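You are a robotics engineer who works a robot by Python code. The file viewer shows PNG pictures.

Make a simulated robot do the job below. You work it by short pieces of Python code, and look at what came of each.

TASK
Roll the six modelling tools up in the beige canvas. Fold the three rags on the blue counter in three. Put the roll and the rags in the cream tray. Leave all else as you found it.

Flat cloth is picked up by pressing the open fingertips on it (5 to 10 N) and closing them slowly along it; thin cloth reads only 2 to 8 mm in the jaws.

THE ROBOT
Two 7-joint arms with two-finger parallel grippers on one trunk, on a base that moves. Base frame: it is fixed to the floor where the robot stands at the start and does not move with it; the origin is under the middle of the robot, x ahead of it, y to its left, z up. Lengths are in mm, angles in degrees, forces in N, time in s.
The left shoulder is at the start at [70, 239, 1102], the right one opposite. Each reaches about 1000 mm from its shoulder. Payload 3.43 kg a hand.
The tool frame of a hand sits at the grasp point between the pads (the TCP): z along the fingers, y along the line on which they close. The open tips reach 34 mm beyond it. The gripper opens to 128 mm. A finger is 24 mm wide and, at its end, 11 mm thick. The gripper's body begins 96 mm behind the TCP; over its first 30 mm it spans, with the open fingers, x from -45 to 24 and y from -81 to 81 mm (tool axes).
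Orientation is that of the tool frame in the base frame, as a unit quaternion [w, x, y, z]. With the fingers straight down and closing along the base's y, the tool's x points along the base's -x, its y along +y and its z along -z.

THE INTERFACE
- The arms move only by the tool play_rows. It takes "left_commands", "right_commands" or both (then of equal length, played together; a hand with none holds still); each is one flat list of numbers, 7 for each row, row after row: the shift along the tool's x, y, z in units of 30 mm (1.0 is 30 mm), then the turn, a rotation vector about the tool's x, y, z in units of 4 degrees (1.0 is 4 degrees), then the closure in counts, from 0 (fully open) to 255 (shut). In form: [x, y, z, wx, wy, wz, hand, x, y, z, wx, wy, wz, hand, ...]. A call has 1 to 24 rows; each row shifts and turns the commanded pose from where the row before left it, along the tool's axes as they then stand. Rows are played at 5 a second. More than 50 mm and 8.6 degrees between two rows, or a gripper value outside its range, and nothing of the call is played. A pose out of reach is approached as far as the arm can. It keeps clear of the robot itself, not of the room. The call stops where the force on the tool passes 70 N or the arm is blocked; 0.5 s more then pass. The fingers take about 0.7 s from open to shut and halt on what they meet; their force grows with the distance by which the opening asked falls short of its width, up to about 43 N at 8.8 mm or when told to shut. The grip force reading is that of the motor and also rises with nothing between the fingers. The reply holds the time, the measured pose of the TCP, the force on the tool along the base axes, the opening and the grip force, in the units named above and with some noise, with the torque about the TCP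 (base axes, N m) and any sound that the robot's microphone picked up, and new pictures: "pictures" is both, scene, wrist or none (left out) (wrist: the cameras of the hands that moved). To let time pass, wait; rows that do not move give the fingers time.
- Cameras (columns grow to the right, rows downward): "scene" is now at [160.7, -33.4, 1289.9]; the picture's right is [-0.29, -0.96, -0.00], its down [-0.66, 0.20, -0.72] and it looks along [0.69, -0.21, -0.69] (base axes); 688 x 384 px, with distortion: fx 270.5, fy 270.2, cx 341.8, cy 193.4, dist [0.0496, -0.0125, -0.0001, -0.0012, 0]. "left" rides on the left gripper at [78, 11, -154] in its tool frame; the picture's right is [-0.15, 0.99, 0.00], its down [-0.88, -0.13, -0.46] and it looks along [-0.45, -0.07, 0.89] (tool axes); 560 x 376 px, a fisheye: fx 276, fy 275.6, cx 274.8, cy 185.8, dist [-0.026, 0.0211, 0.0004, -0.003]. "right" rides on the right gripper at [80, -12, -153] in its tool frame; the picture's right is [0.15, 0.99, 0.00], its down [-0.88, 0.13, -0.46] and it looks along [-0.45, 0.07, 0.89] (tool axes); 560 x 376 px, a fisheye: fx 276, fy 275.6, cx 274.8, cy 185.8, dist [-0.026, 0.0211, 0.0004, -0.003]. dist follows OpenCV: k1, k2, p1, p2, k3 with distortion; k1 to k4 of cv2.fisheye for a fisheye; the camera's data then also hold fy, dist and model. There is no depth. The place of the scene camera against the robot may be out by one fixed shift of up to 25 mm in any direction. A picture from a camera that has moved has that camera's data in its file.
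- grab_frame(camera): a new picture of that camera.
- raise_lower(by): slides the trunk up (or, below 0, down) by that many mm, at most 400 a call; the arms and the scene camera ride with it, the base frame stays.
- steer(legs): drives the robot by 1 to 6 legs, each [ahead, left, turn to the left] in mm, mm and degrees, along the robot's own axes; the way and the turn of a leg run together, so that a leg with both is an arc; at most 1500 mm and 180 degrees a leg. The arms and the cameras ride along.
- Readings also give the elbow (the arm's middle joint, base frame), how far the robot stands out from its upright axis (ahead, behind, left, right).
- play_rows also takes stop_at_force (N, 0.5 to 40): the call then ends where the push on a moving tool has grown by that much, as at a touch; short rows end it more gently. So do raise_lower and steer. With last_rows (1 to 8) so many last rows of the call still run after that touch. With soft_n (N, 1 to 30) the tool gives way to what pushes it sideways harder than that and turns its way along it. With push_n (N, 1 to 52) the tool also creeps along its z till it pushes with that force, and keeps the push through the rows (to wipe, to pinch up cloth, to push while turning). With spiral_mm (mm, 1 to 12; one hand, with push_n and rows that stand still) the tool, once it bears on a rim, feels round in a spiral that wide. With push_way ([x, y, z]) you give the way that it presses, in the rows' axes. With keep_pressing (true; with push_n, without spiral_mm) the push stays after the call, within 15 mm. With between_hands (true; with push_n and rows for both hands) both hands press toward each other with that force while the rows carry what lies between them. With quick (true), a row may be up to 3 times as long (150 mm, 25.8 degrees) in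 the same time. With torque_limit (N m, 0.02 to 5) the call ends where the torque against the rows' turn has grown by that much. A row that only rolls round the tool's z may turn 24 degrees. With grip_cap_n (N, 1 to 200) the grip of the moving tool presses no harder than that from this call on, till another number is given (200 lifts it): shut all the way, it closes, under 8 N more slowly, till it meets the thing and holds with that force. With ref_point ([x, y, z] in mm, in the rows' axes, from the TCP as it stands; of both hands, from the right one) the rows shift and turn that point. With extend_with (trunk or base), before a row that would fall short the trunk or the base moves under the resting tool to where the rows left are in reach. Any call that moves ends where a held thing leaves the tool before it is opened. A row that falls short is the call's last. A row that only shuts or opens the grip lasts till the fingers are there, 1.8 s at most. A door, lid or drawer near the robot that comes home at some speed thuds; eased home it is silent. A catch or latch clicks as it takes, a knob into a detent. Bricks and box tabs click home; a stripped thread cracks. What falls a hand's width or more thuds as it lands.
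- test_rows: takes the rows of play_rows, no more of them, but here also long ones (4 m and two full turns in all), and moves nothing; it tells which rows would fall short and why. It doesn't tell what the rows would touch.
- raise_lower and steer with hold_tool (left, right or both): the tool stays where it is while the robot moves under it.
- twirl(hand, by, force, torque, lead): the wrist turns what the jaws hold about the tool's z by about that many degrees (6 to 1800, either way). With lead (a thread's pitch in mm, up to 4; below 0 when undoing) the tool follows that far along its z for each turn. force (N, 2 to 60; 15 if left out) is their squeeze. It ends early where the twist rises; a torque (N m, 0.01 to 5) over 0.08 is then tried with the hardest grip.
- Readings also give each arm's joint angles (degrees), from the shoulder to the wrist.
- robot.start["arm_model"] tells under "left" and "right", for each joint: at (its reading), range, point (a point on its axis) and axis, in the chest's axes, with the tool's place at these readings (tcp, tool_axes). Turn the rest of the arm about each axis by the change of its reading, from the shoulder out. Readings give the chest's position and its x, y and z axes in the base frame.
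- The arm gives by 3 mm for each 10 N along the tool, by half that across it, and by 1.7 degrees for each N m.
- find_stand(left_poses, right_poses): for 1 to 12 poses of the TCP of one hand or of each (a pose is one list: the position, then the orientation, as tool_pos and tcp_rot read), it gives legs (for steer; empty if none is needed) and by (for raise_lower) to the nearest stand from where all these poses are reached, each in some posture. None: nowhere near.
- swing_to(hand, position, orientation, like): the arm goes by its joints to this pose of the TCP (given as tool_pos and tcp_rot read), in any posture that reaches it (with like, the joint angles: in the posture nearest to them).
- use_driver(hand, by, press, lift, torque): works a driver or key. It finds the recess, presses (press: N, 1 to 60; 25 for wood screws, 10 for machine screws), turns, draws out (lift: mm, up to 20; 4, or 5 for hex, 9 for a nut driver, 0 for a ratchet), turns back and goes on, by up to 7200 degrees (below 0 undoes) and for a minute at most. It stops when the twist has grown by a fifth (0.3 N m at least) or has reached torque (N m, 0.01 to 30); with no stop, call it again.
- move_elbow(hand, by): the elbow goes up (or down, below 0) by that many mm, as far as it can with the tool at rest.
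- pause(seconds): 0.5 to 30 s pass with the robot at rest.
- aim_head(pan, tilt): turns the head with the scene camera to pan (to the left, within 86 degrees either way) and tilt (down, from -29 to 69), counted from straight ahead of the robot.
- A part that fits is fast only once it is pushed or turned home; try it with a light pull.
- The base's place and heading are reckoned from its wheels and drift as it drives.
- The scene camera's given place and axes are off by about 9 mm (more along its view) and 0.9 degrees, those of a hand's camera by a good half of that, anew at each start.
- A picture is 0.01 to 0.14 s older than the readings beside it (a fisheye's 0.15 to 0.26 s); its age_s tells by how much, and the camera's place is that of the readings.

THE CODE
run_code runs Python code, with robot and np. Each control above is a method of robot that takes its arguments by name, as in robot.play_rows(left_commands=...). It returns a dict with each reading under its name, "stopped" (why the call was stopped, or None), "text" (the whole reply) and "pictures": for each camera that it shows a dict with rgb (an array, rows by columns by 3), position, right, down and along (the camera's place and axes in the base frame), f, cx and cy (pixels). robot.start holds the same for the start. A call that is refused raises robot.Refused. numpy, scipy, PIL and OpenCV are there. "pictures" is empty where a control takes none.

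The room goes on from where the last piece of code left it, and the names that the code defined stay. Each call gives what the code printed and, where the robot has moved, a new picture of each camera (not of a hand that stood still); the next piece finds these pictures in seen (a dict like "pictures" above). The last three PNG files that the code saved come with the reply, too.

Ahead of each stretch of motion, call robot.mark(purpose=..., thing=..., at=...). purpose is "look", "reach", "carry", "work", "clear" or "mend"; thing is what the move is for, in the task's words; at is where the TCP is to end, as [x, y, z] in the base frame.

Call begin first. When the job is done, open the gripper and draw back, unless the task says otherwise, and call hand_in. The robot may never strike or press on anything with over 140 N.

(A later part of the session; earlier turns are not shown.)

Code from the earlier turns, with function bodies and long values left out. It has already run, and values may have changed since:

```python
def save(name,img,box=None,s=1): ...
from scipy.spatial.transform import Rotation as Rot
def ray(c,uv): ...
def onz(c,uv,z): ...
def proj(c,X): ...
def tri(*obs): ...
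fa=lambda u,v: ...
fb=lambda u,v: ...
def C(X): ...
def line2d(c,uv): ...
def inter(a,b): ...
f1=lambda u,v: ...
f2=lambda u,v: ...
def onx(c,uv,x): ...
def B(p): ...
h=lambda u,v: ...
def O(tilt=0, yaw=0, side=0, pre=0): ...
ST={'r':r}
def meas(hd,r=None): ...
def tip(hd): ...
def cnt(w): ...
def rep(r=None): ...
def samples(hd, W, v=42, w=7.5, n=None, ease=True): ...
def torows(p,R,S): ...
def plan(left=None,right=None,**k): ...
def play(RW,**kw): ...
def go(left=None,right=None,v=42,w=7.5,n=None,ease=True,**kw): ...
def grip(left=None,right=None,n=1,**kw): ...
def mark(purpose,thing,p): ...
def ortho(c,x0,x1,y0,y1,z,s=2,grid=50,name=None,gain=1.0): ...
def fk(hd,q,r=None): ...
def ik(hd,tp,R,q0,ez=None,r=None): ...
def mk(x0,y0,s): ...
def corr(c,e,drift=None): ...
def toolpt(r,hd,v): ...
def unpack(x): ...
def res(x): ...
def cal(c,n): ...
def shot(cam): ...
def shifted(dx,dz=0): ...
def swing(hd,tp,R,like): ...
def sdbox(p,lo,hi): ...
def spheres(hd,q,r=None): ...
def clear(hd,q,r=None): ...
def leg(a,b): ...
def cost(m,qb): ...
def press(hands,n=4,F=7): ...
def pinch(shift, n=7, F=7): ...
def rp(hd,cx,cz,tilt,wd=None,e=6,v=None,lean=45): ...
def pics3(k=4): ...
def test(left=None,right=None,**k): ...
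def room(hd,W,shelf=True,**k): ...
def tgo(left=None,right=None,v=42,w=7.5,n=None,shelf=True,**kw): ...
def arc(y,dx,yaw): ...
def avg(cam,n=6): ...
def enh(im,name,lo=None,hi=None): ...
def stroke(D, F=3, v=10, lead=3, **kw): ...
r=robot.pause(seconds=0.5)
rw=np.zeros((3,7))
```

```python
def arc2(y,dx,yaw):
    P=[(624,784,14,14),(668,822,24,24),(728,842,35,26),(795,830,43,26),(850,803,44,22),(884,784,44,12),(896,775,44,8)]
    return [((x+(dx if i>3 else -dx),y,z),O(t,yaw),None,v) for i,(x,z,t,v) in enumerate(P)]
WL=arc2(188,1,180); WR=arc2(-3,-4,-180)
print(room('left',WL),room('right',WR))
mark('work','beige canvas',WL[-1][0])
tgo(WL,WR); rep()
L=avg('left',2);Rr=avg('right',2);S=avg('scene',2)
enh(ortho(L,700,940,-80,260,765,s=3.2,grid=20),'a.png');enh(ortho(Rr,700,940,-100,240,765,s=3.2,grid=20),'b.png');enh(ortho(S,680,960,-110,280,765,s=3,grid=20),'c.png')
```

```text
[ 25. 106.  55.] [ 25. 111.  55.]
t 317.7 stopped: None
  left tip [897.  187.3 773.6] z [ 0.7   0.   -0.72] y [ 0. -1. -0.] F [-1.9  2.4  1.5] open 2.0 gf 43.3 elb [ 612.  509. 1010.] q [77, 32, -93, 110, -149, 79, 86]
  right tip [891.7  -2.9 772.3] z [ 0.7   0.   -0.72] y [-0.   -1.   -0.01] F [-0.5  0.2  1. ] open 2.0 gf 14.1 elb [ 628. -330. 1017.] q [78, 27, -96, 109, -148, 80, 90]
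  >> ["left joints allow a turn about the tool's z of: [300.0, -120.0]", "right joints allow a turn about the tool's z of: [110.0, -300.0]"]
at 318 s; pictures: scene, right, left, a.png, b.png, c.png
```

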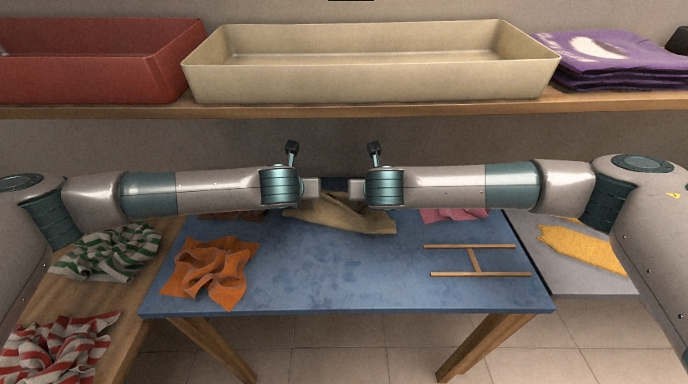

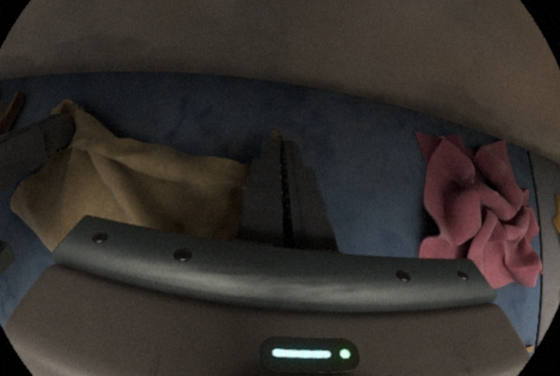

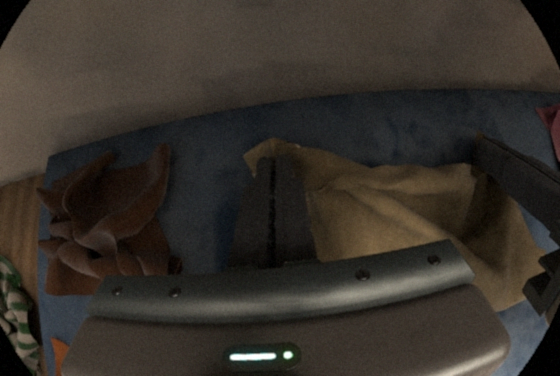

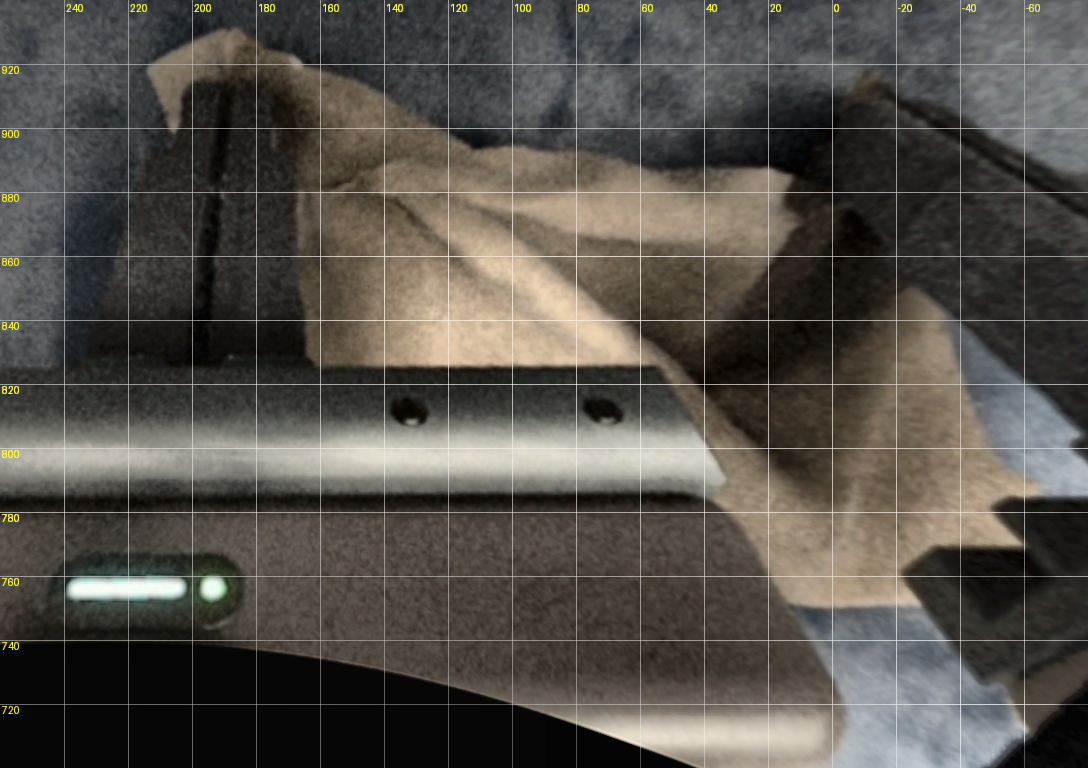

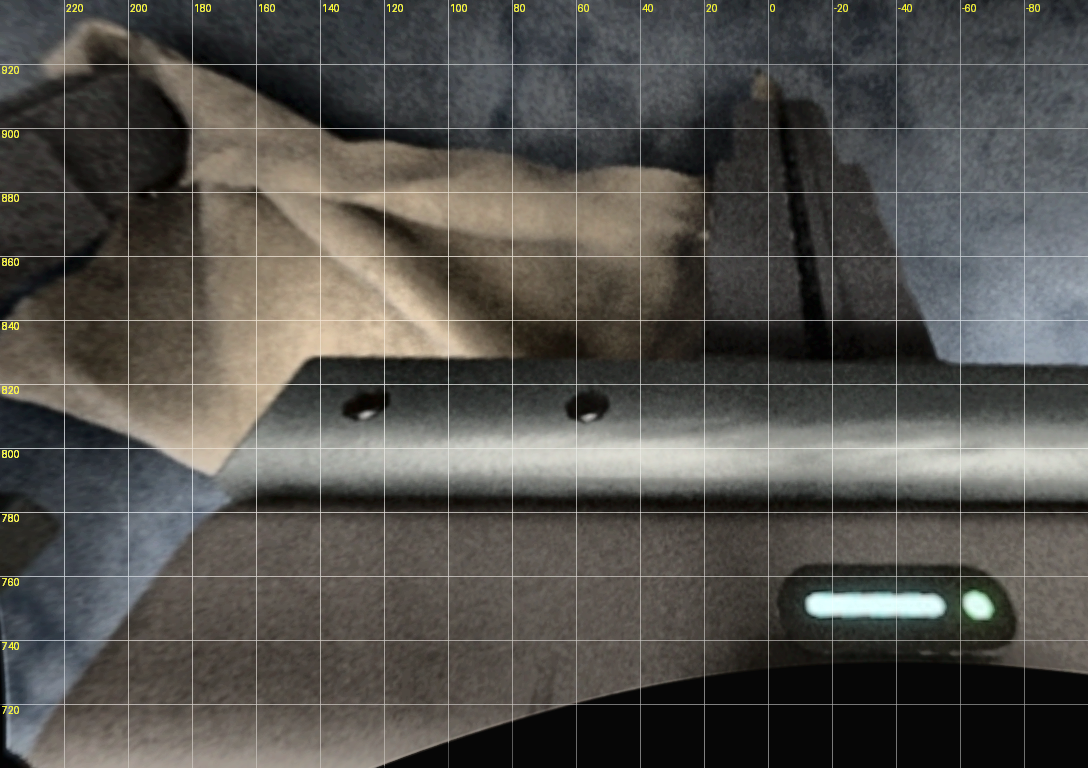

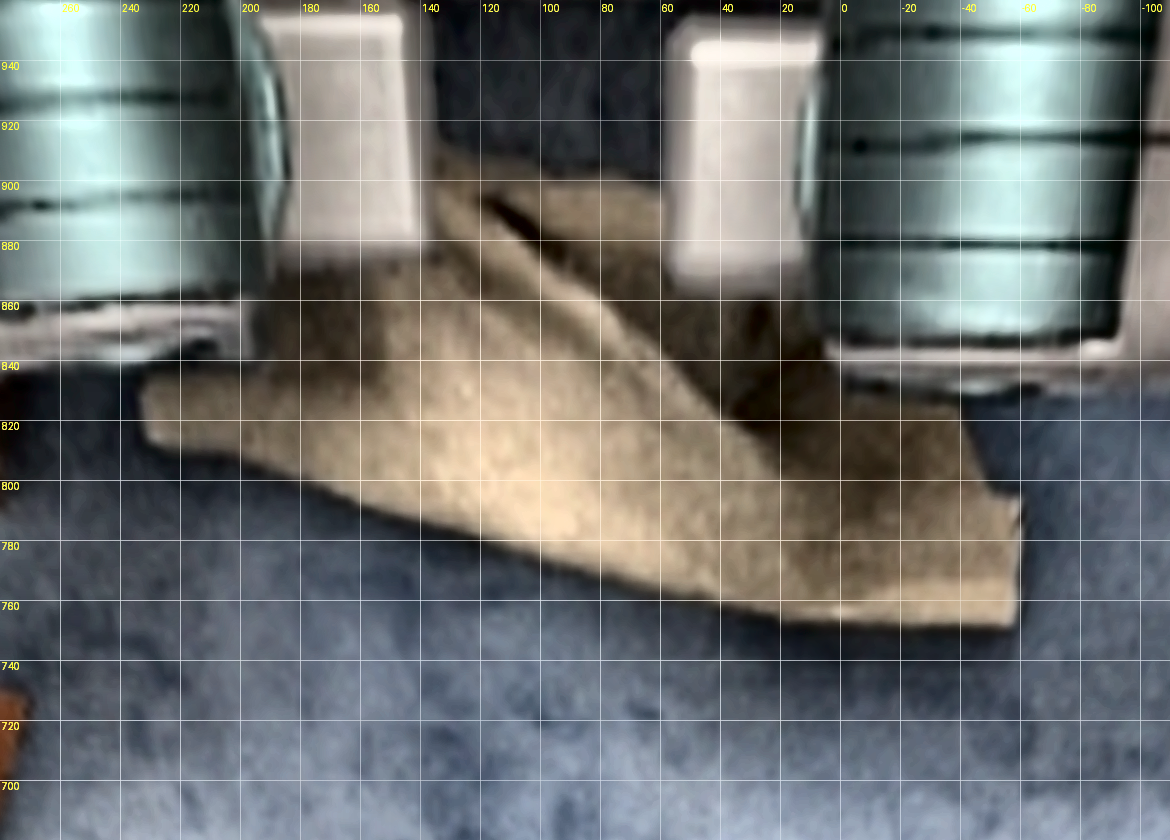

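```python
mark('clear','beige canvas',(880,190,810))
grip(left=20,right=20,grip_cap_n=200)
L=avg('left',2);Rr=avg('right',2)
enh(ortho(L,780,960,60,260,765,s=5,grid=20),'a.png');enh(ortho(Rr,780,960,-100,100,765,s=5,grid=20),'b.png'); rep()
```

```text
t 318.4 stopped: None
  left tip [896.9 187.3 773.1] z [ 0.69  0.   -0.72] y [ 0. -1. -0.] F [-0.6  2.3  0.8] open 19.9 gf 0.1 elb [ 612.  509. 1010.] q [77, 32, -93, 110, -148, 79, 86]
  right tip [891.4  -2.7 772.4] z [ 0.7   0.   -0.72] y [-0.   -1.   -0.01] F [-0.3  0.3  0.6] open 19.9 gf 0.1 elb [ 628. -330. 1017.] q [78, 27, -96, 109, -148, 80, 90]
  >> ["left joints allow a turn about the tool's z of: [300.0, -120.0]", "right joints allow a turn about the tool's z of: [110.0, -300.0]"]
at 318 s; pictures: scene, right, left, a.png, b.png
```

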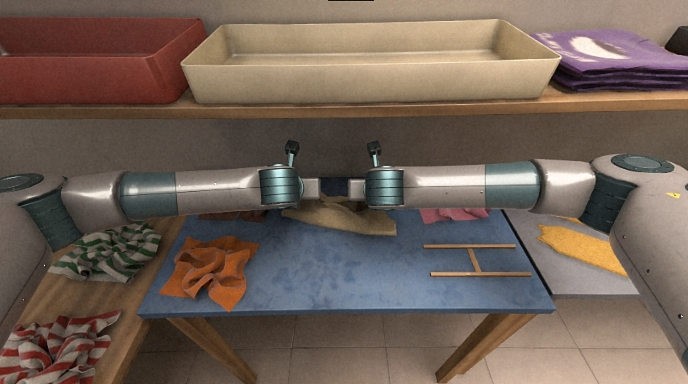

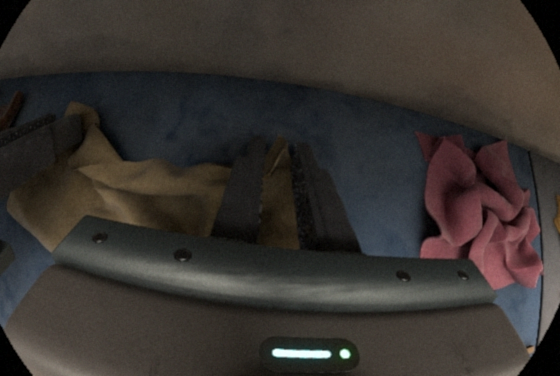

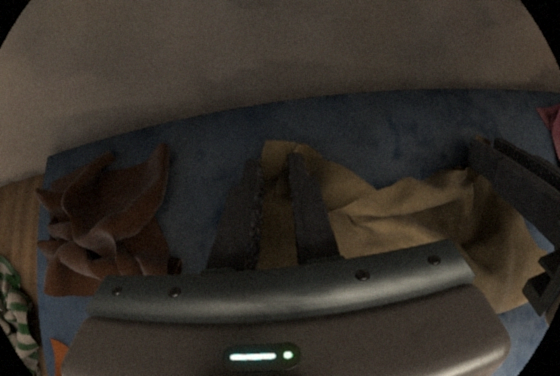

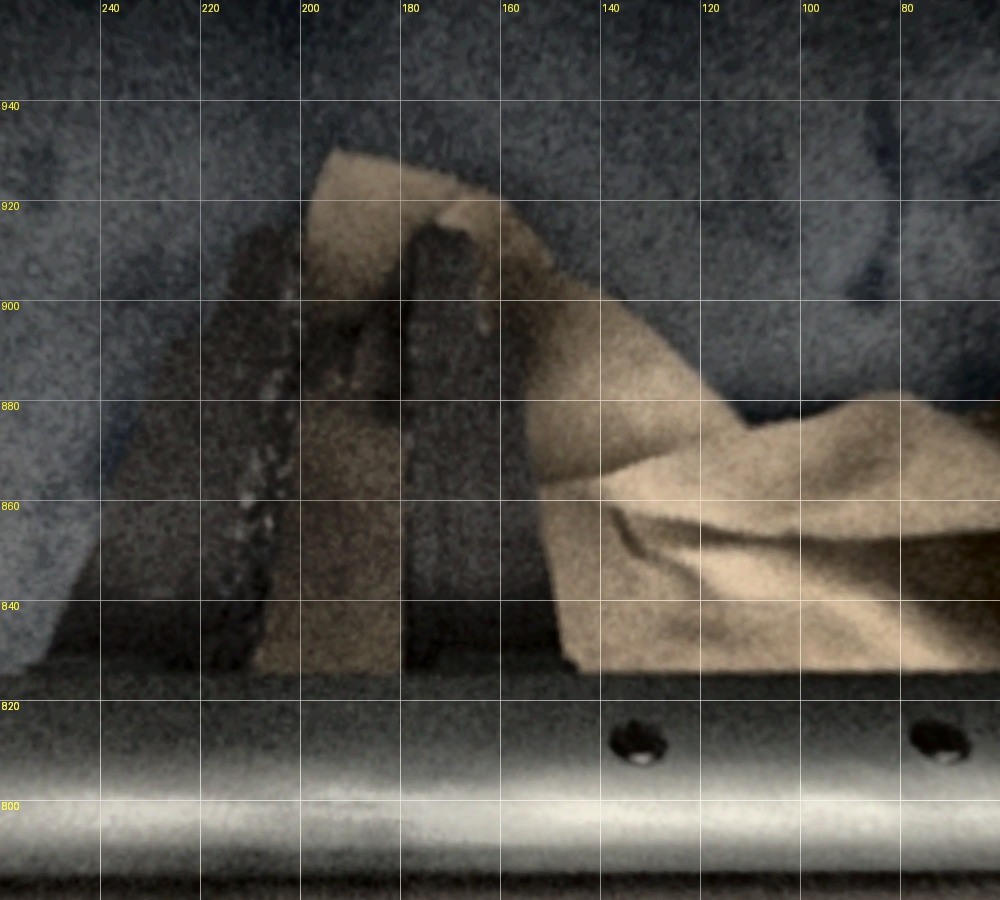

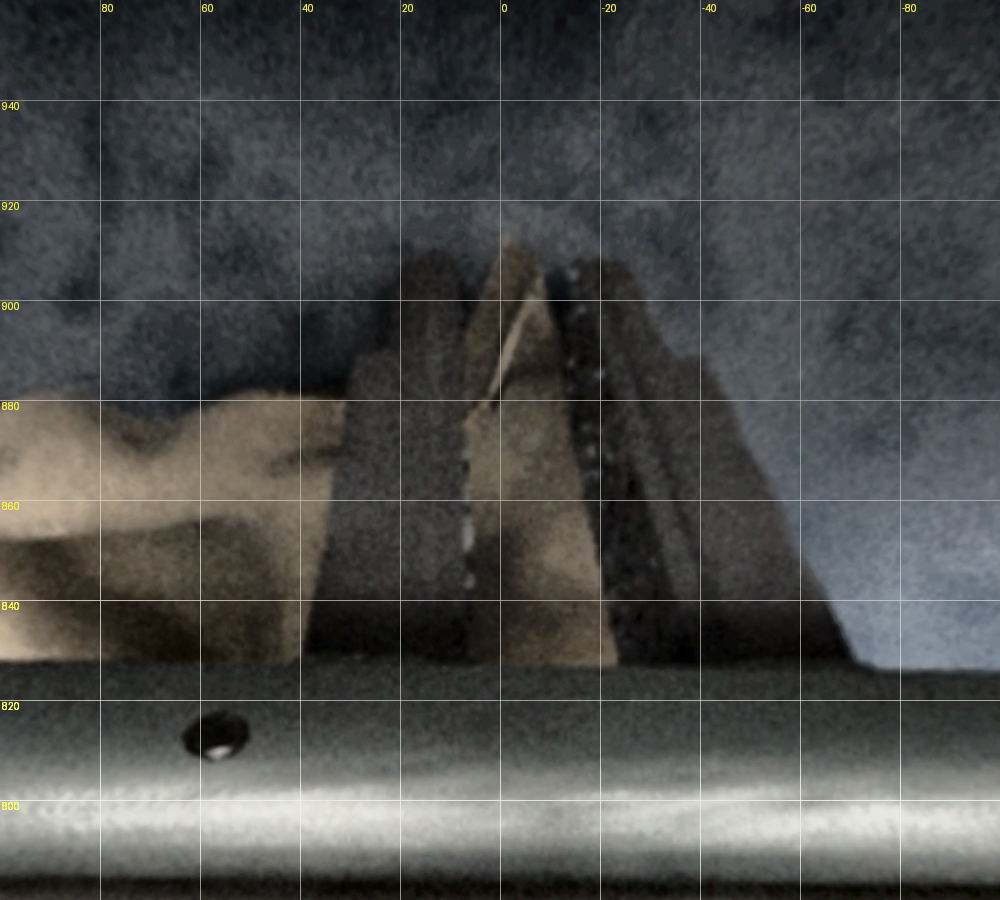

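```python
WL=[((888,188,795),O(44,180),20,12),((850,195,822),O(42,175),24),((800,195,830),O(30,150,pre=-15),30)]
WR=[((883,-3,794),O(44,-180),20,12),((845,-10,822),O(42,-175),24),((780,-15,830),O(30,-150,pre=-15),30)]
print(room('left',WL),room('right',WR))
mark('clear','beige canvas',WL[-1][0])
tgo(WL,WR); rep()
L=avg('left',3);Rr=avg('right',3);S=avg('scene',3)
enh(ortho(L,700,960,-80,260,770,s=3.2,grid=20),'a.png');enh(ortho(Rr,700,960,-100,240,770,s=3.2,grid=20),'b.png');enh(ortho(S,680,960,-110,280,770,s=3,grid=20),'c.png')
```

```text
[  9. 107.  56.] [  9. 113.  55.]
t 320.9 stopped: None
  left tip [800.  195.9 830. ] z [ 0.68 -0.13 -0.72] y [-0.43 -0.87 -0.25] F [-0.6  0.9  0.4] open 29.6 gf 0.1 elb [ 586.  566. 1072.] q [86, 40, -99, 130, -144, 78, 66]
  right tip [780.  -15.3 830.3] z [ 0.68  0.13 -0.72] y [ 0.43 -0.86  0.26] F [0.2 0.9 0.7] open 30.8 gf 0.0 elb [ 610. -383. 1083.] q [88, 35, -102, 132, -144, 82, 73]
  >> ["left joints allow a turn about the tool's z of: [280.0, -160.0]", "right joints allow a turn about the tool's z of: [150.0, -280.0]"]
at 321 s; pictures: scene, right, left, a.png, b.png, c.png
```

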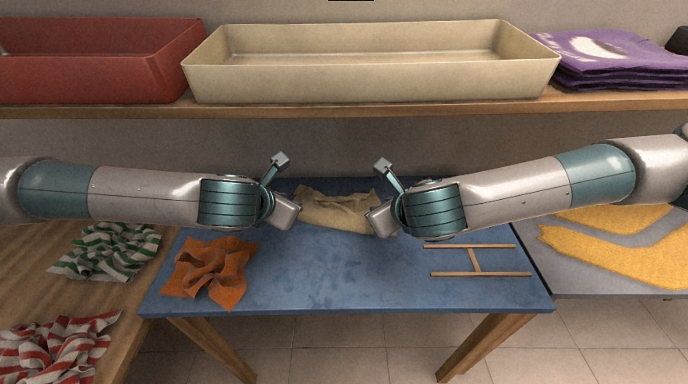

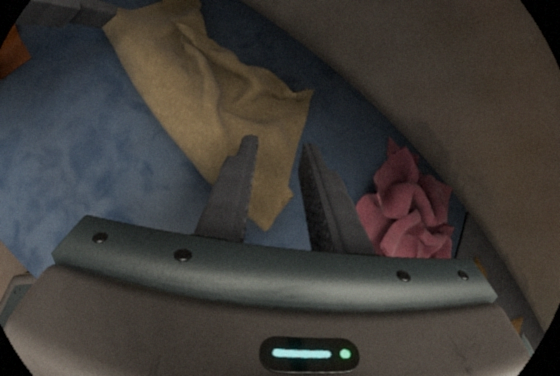

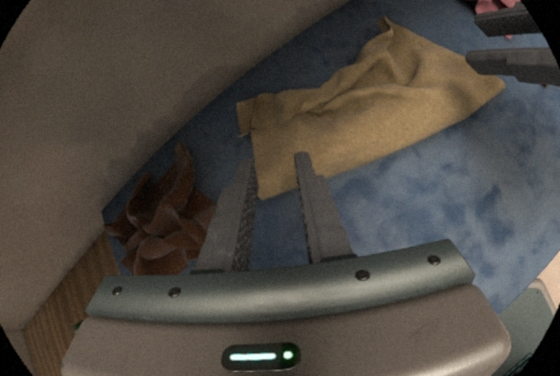

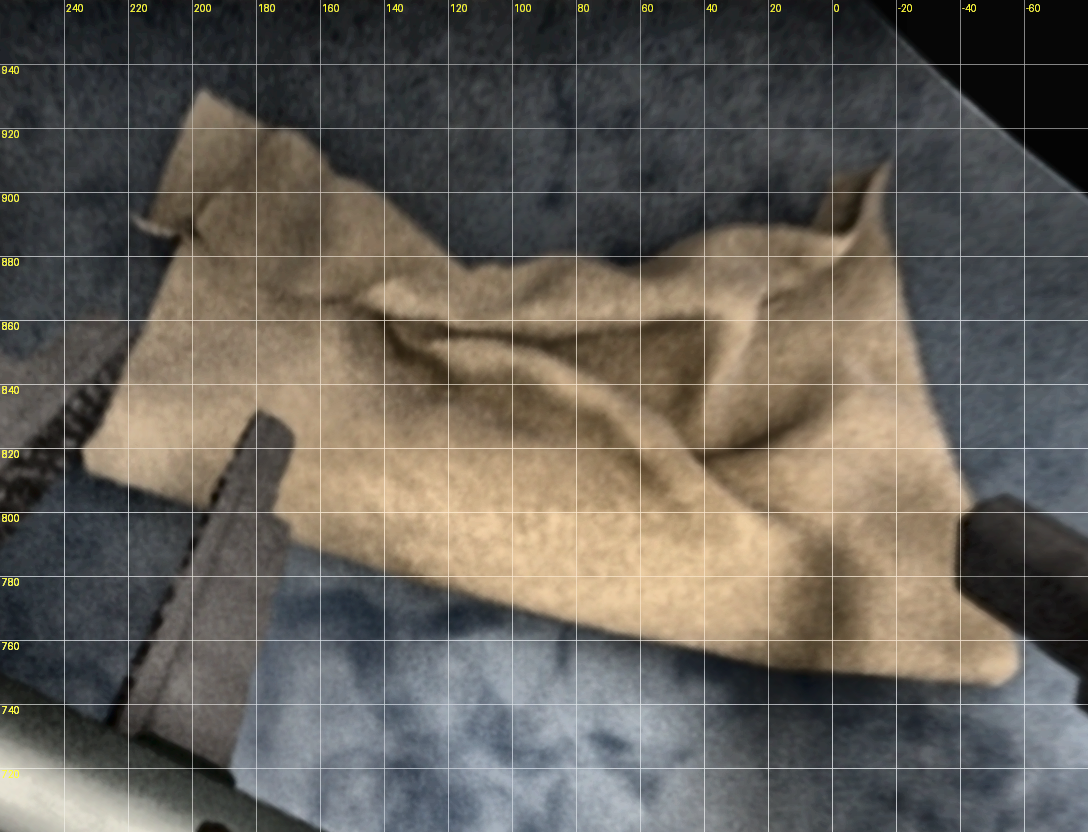

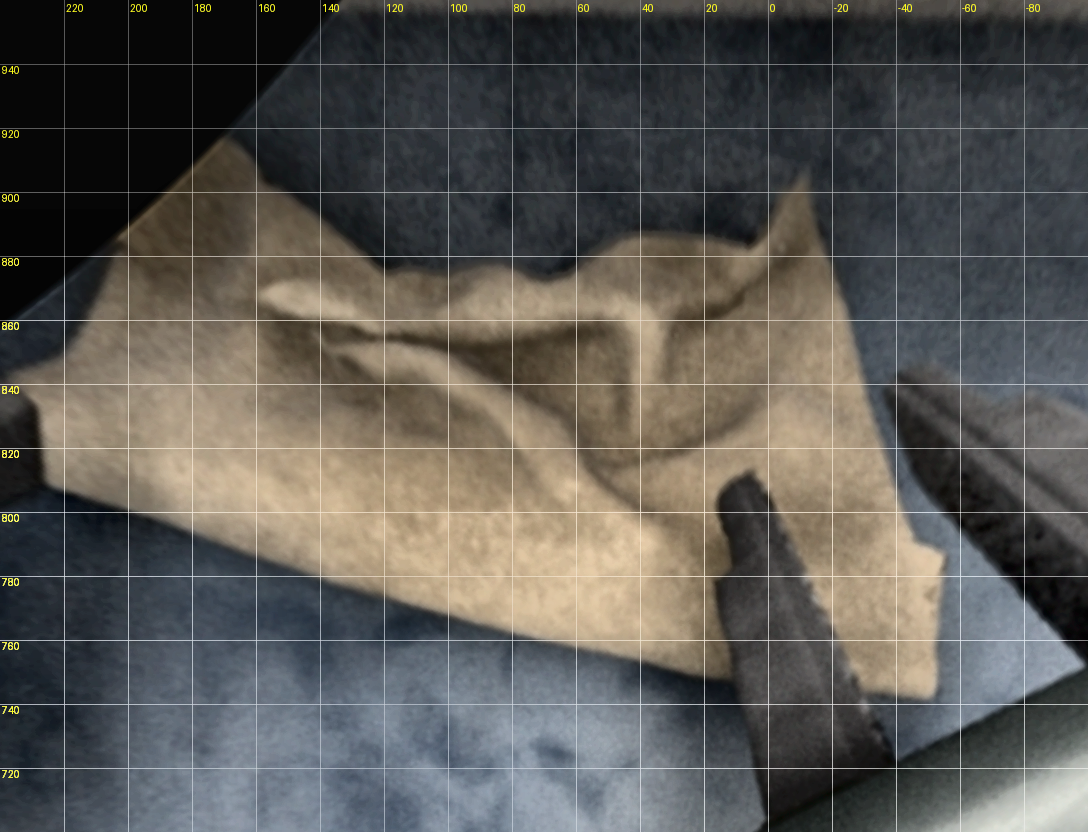

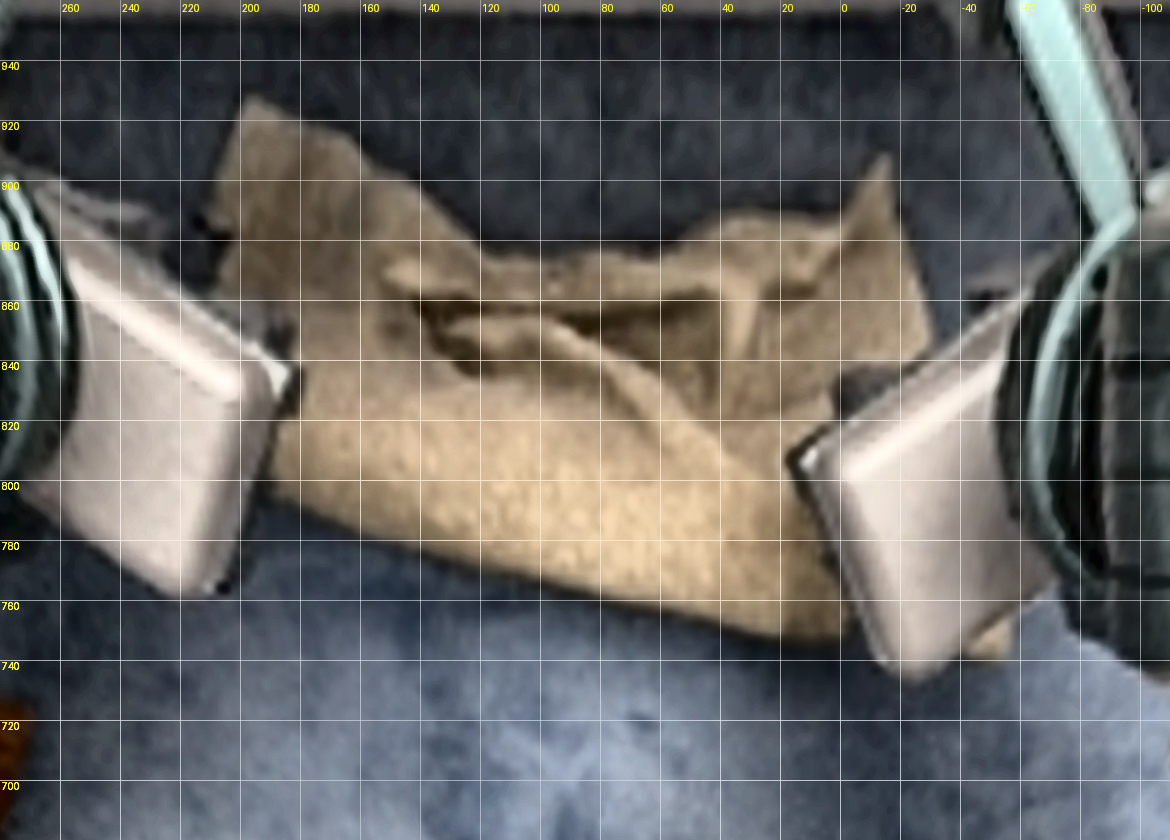

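```python
def bp(hd,c,ang,tilt,wd=None,e=2,dy=22,lean=45,v=None):
    Z=Rot.from_euler('z',-ang,degrees=True); s=1 if hd=='left' else -1
    R=Z*O(tilt,90*s,pre=-lean); t=np.radians(tilt)
    p=np.array(c,float)+Z.apply(np.array([0,s*dy,0])+e*np.array([np.sin(t),0,-np.cos(t)]))
    return (p,R,wd) if v is None else (p,R,wd,v)
c0=np.array([789,78,773.])
WL=[((806,165,812),O(18,112,pre=-38),55),bp('left',c0,15,2,74,e=-30,dy=44,lean=49),bp('left',c0,15,0,74,e=-14,dy=28,lean=46,v=14),bp('left',c0,15,0,74,e=1,v=8)]
WR=[((778,0,812),O(18,-130,pre=-36),55),bp('right',c0,15,2,74,e=-30,dy=44,lean=49),bp('right',c0,15,0,74,e=-14,dy=28,lean=46,v=14),bp('right',c0,15,0,74,e=1,v=8)]
print(room('left',WL),room('right',WR))
mark('reach','beige canvas',WL[-1][0])
tgo(WL,WR); rep()
L=avg('left',3);Rr=avg('right',3);S=avg('scene',3)
save('a.png',np.clip(L['rgb']*1.4,0,255).astype(np.uint8),(110,0,450,250),3.2);save('b.png',np.clip(Rr['rgb']*1.4,0,255).astype(np.uint8),(110,0,450,250),3.2);enh(ortho(S,680,960,-110,280,770,s=3,grid=20),'c.png')
```

```text
[-4. 41. 49.] [ 23. 118.  49.]
Traceback (most recent call last):
  File "code81", line 11, in <module>
    tgo(WL,WR); rep()
    ~~~^^^^^^^
  File "code49", line 15, in tgo
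    assert (m[0]>-1 or not shelf) and m[1]>0 and m[2]>0,(hd,'shelf,wall,table',m)
           ^^^^^^^^^^^^^^^^^^^^^^^^^^^^^^^^^^^^^^^^^^^^
AssertionError: ('left', 'shelf,wall,table', array([-4., 41., 49.]))
at 321 s; pictures: none, as the robot has not moved
```

```python
WL=[((802,168,810),O(22,114,pre=-40),55),bp('left',c0,15,7,74,e=-29,dy=44,lean=50),bp('left',c0,15,1,74,e=-14,dy=28,lean=47,v=14),bp('left',c0,15,0,74,e=1,v=8)]
print(room('left',WL),room('right',WR))
mark('reach','beige canvas',WL[-1][0])
tgo(WL,WR); rep()
L=avg('left',3);Rr=avg('right',3);S=avg('scene',3)
save('a.png',np.clip(L['rgb']*1.4,0,255).astype(np.uint8),(110,0,450,250),3.2);save('b.png',np.clip(Rr['rgb']*1.4,0,255).astype(np.uint8),(110,0,450,250),3.2);enh(ortho(S,680,960,-110,280,770,s=3,grid=20),'c.png')
```

```text
[10. 44. 49.] [ 23. 118.  49.]
16 rows; left hand would fall short: row 12, 13, 15 (row 12: joint 3, 5 at its end (1 is at the shoulder); short by 8.0 mm and 6.0 degrees; another posture of the arm reaches the last pose; with extend_with the robot looks for a place from which the rows are in reach)
Traceback (most recent call last):
  File "code82", line 4, in <module>
    tgo(WL,WR); rep()
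    ~~~^^^^^^^
  File "code49", line 16, in tgo
    assert test(left,right,v=v,w=w,n=n),'not in reach'
           ~~~~^^^^^^^^^^^^^^^^^^^^^^^^
AssertionError: not in reach
at 321 s; pictures: scene
```

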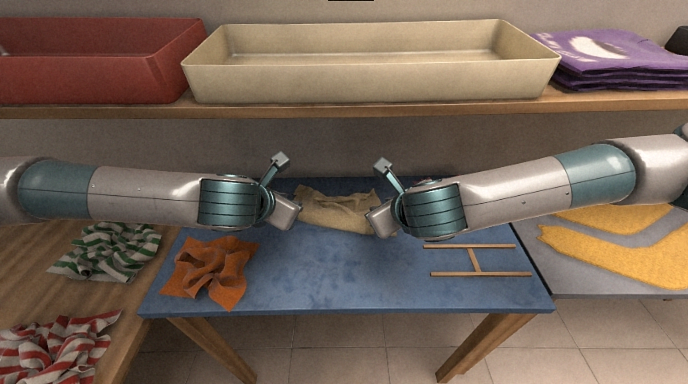

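```python
q0={hd:np.array(ST['r'][hd+'_joint angles']) for hd in ('left','right')}
for hd in ('left','right'):
    print(hd,q0[hd].round())
    for nm,P in (('grip',bp(hd,c0,15,0,e=1)),('t0',bp(hd,(740,78,806),0,0)),('t45',bp(hd,(740,78,806),0,45)),('t-45',bp(hd,(740,78,806),0,-45))):
        for ez in (1060,980,920):
            print('  ',nm,ez,*ik(hd,P[0],P[1],np.array([70,40,-80,110,-100,50,-10]),ez))
for P in WL: print(*ik('left',P[0],P[1],q0['left'],1060))
```

```text
left [  86.   40.  -99.  130. -144.   78.   66.]
   grip 1060 [  85.   32. -103.   83.  -47.   53.  -75.] 0.0 [ 617.  516. 1059.] [844. 284. 963.]
   grip 980 [ 71.  32. -79.  83. -66.  66. -65.] 0.0 [600. 517. 980.] [844. 284. 963.]
   grip 920 [ 60.  29. -60.  83. -79.  77. -62.] 0.0 [585. 497. 920.] [844. 284. 963.]
   t0 1060 [ 84.  42. -98. 107. -72.  40. -38.] 0.0 [ 576.  580. 1059.] [740. 291. 995.]
   t0 980 [ 68.  42. -76. 107. -82.  55. -34.] 0.0 [559. 576. 980.] [740. 291. 995.]
   t0 920 [ 57.  38. -60. 107. -89.  66. -33.] 0.0 [546. 558. 920.] [740. 291. 995.]
   t45 1060 [  78.   48. -105.  128. -164.   32.    9.] 1.0 [ 542.  611. 1028.] [607. 291. 940.]
   t45 980 [  67.   49.  -91.  128. -154.   35.   -6.] 0.0 [522. 616. 979.] [606. 291. 940.]
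   t45 920 [  53.   48.  -73.  128. -144.   41.  -22.] 0.0 [495. 610. 920.] [606. 291. 940.]
   t-45 1060 [  86.   28. -109.   74.  -24.   71.  -49.] 0.0 [ 629.  492. 1058.] [873. 291. 940.]
   t-45 980 [ 71.  30. -82.  74. -45.  80. -36.] 0.0 [609. 498. 979.] [873. 291. 940.]
   t-45 920 [ 61.  26. -61.  74. -59.  90. -28.] 0.0 [594. 480. 920.] [873. 291. 940.]
right [  88.   35. -102.  132. -144.   82.   73.]
   grip 1060 [  85.   40. -104.  107.  -90.   30.  -13.] 0.0 [ 585. -416. 1059.] [ 734. -128.  963.]
   grip 980 [ 69.  41. -82. 107. -97.  45. -14.] 0.0 [ 564. -419.  980.] [ 734. -128.  963.]
   grip 920 [  57.   38.  -65.  107. -102.   56.  -17.] 0.0 [ 546. -406.  920.] [ 734. -128.  963.]
   t0 1060 [ 84.  42. -98. 107. -72.  40. -37.] 0.0 [ 579. -425. 1059.] [ 740. -135.  995.]
   t0 980 [ 68.  41. -76. 107. -83.  54. -33.] 0.0 [ 562. -422.  980.] [ 740. -135.  995.]
   t0 920 [ 57.  38. -60. 107. -90.  66. -32.] 0.0 [ 548. -403.  920.] [ 740. -135.  995.]
   t45 1060 [  78.   47. -104.  128. -164.   33.    9.] 1.1 [ 545. -456. 1026.] [ 607. -135.  941.]
   t45 980 [  67.   48.  -91.  128. -155.   36.   -5.] 0.0 [ 526. -461.  979.] [ 606. -135.  940.]
   t45 920 [  53.   47.  -74.  128. -145.   41.  -21.] 0.0 [ 499. -455.  920.] [ 606. -135.  940.]
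   t-45 1060 [  85.   28. -108.   74.  -24.   71.  -49.] 0.0 [ 630. -338. 1058.] [ 873. -135.  940.]
   t-45 980 [ 71.  29. -81.  74. -45.  80. -36.] 0.0 [ 611. -344.  979.] [ 873. -135.  940.]
   t-45 920 [ 61.  26. -61.  74. -60.  90. -28.] 0.0 [ 595. -326.  920.] [ 873. -135.  940.]
[  84.   51. -104.  122. -141.   33.   23.] 0.0 [ 531.  628. 1060.] [659. 327. 975.]
[  84.   38. -100.   87.  -44.   50.  -83.] 0.0 [ 594.  554. 1058.] [830. 327. 974.]
[  85.   34. -101.   83.  -46.   54.  -77.] 0.0 [ 611.  526. 1058.] [844. 297. 971.]
[  85.   32. -103.   83.  -47.   53.  -75.] 0.0 [ 617.  516. 1058.] [844. 284. 963.]
at 321 s; pictures: none, as the robot has not moved
```

```python
mark('reach','beige canvas',WL[-1][0])
for hd in ('left','right'):
    ST['r']=robot.move_elbow(hand=hd,by=-130)
rep()
print(room('left',WL),room('right',WR))
tgo(WL,WR); rep()
L=avg('left',3);Rr=avg('right',3);S=avg('scene',3)
save('a.png',np.clip(L['rgb']*1.4,0,255).astype(np.uint8),(110,0,450,250),3.2);save('b.png',np.clip(Rr['rgb']*1.4,0,255).astype(np.uint8),(110,0,450,250),3.2);enh(ortho(S,680,960,-110,280,770,s=3,grid=20),'c.png')
```

```text
t 324.0 stopped: None
  left tip [799.8 195.4 829.5] z [ 0.68 -0.13 -0.72] y [-0.43 -0.87 -0.25] F [-1.4  1.9  0.4] open 29.6 gf 0.1 elb [558. 553. 940.] q [61, 38, -68, 130, -148, 92, 47]
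  right tip [780.2 -15.6 830.5] z [ 0.68  0.13 -0.72] y [ 0.43 -0.86  0.25] F [0.7 0.3 0.8] open 30.8 gf 0.0 elb [ 584. -381.  958.] q [66, 34, -76, 132, -148, 95, 54]
[10. 44. 49.] [ 23. 118.  49.]
t 327.5 stopped: None
  left tip [794.5  99.1 772.3] z [-0.18 -0.69 -0.7 ] y [-0.97  0.26 -0.  ] F [0.6 1.9 1.9] open 74.9 gf 0.1 elb [598. 520. 985.] q [71, 33, -80, 84, -65, 65, -66]
  right tip [783.4  56.9 772.1] z [ 0.18  0.69 -0.7 ] y [ 0.97 -0.26  0.  ] F [0.4 0.8 0.9] open 72.9 gf 0.1 elb [ 568. -424.  995.] q [72, 41, -86, 108, -97, 42, -13]
  >> ["left joints allow a turn about the tool's z of: [110.0, -280.0]", "right joints allow a turn about the tool's z of: [190.0, -160.0]"]
at 328 s; pictures: scene, right, left, a.png, b.png, c.png
```

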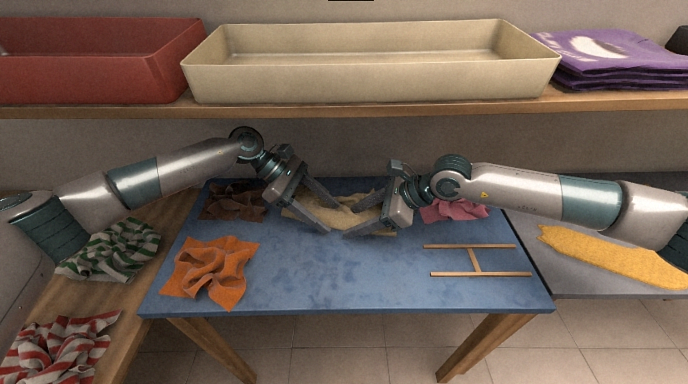

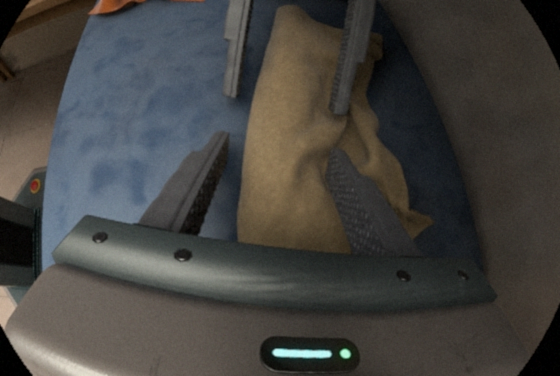

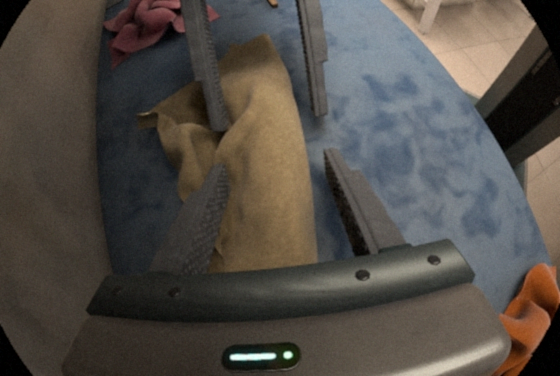

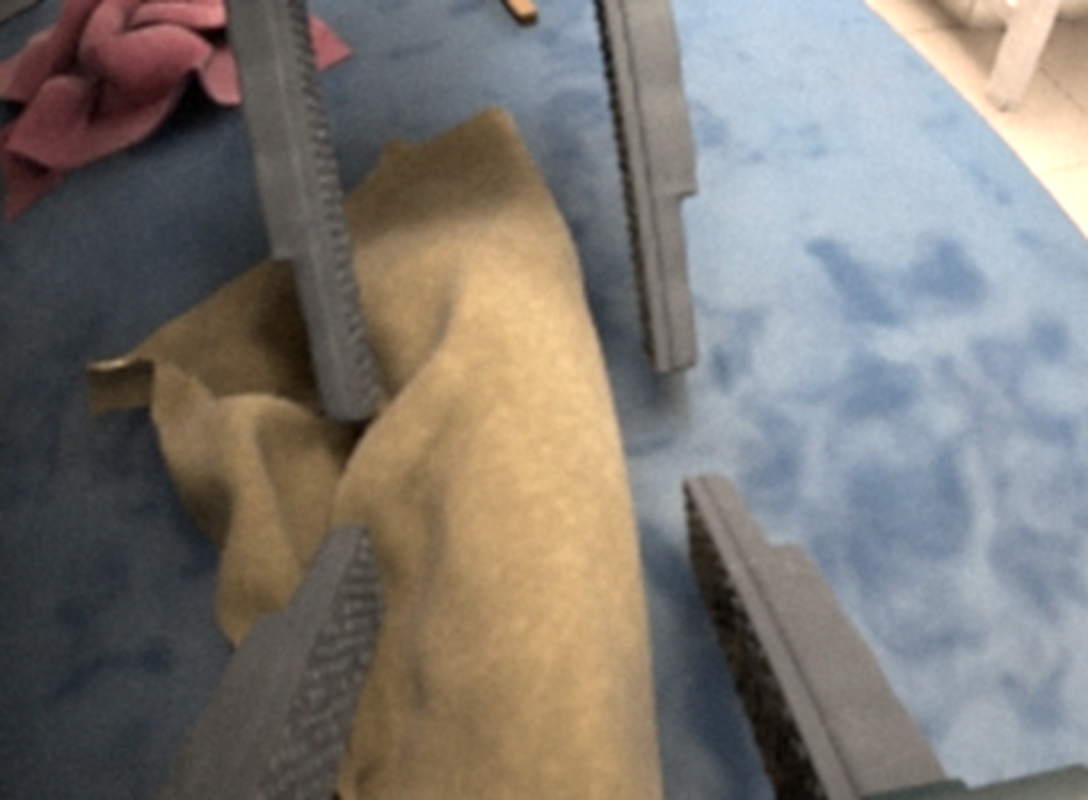

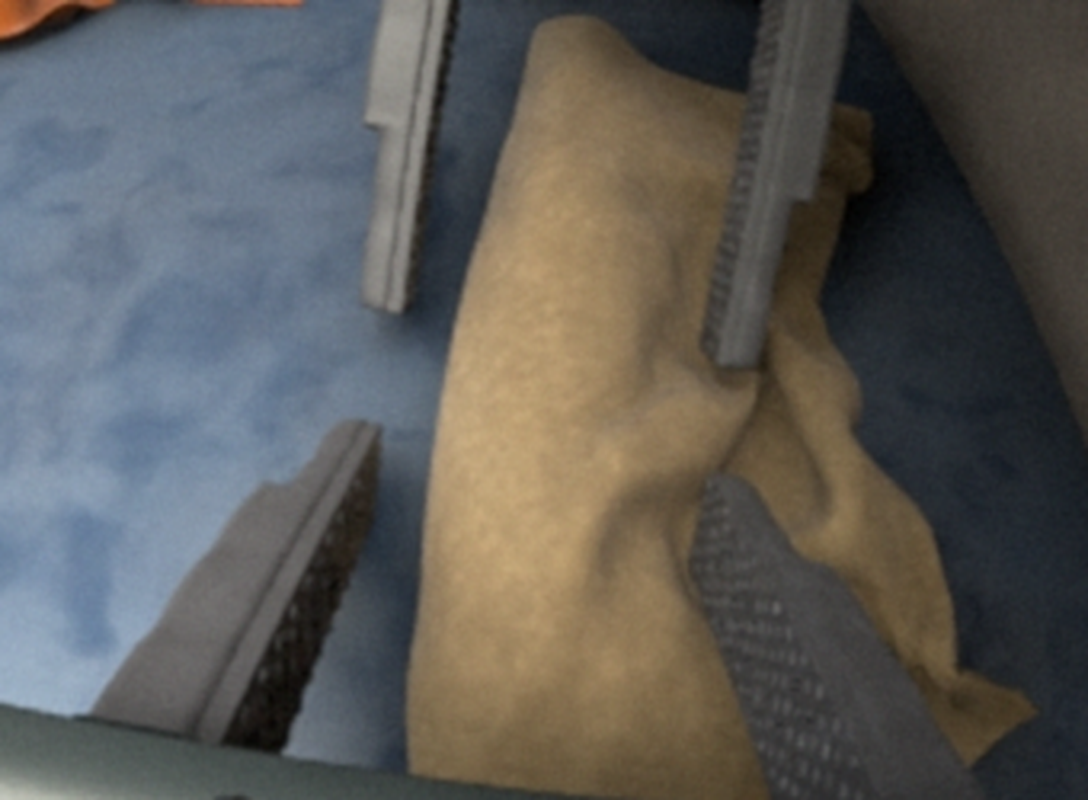

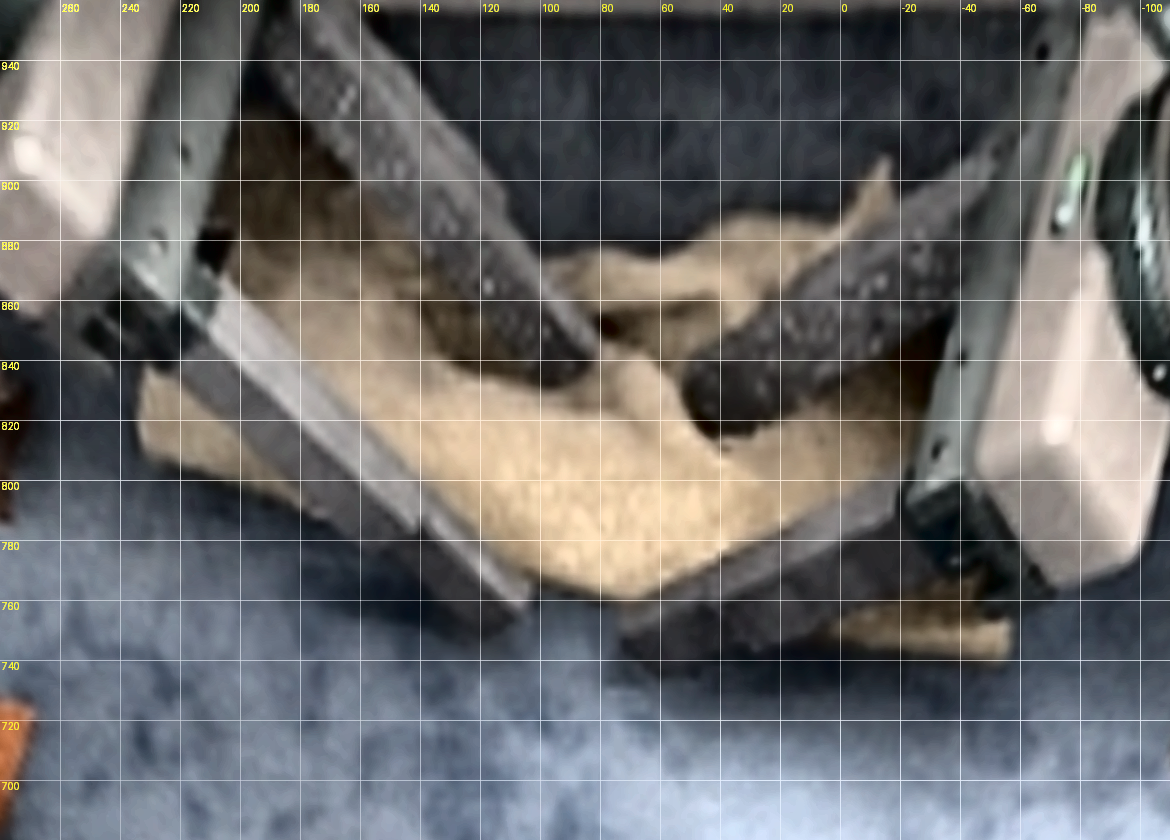

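```python
mark('work','beige canvas',tip('left'))
grip(left=0,right=0,n=1,grip_cap_n=6); rep()
def pics(g=1.3):
    global L,Rr,S
    L=avg('left',3);Rr=avg('right',3);S=avg('scene',3)
    save('a.png',np.clip(L['rgb']*g,0,255).astype(np.uint8),(110,0,450,250),3.2);save('b.png',np.clip(Rr['rgb']*g,0,255).astype(np.uint8),(110,0,450,250),3.2);save('c.png',S['rgb'],(240,160,450,290),6)
pics()
```

```text
t 330.7 stopped: None
  left tip [794.6  99.  773.3] z [-0.18 -0.68 -0.71] y [-0.97  0.26 -0.  ] F [0.8 1.4 3.4] open 32.8 gf 4.6 elb [598. 520. 986.] q [72, 33, -80, 84, -66, 65, -65]
  right tip [783.4  56.7 771.9] z [ 0.18  0.68 -0.71] y [ 0.97 -0.26  0.  ] F [-0.3  1.7  1.6] open 32.4 gf 1.4 elb [ 569. -423.  996.] q [72, 41, -86, 108, -97, 42, -12]
  >> ["left joints allow a turn about the tool's z of: [110.0, -280.0]", "right joints allow a turn about the tool's z of: [190.0, -160.0]"]
at 332 s; pictures: scene, right, left, a.png, b.png, c.png
```

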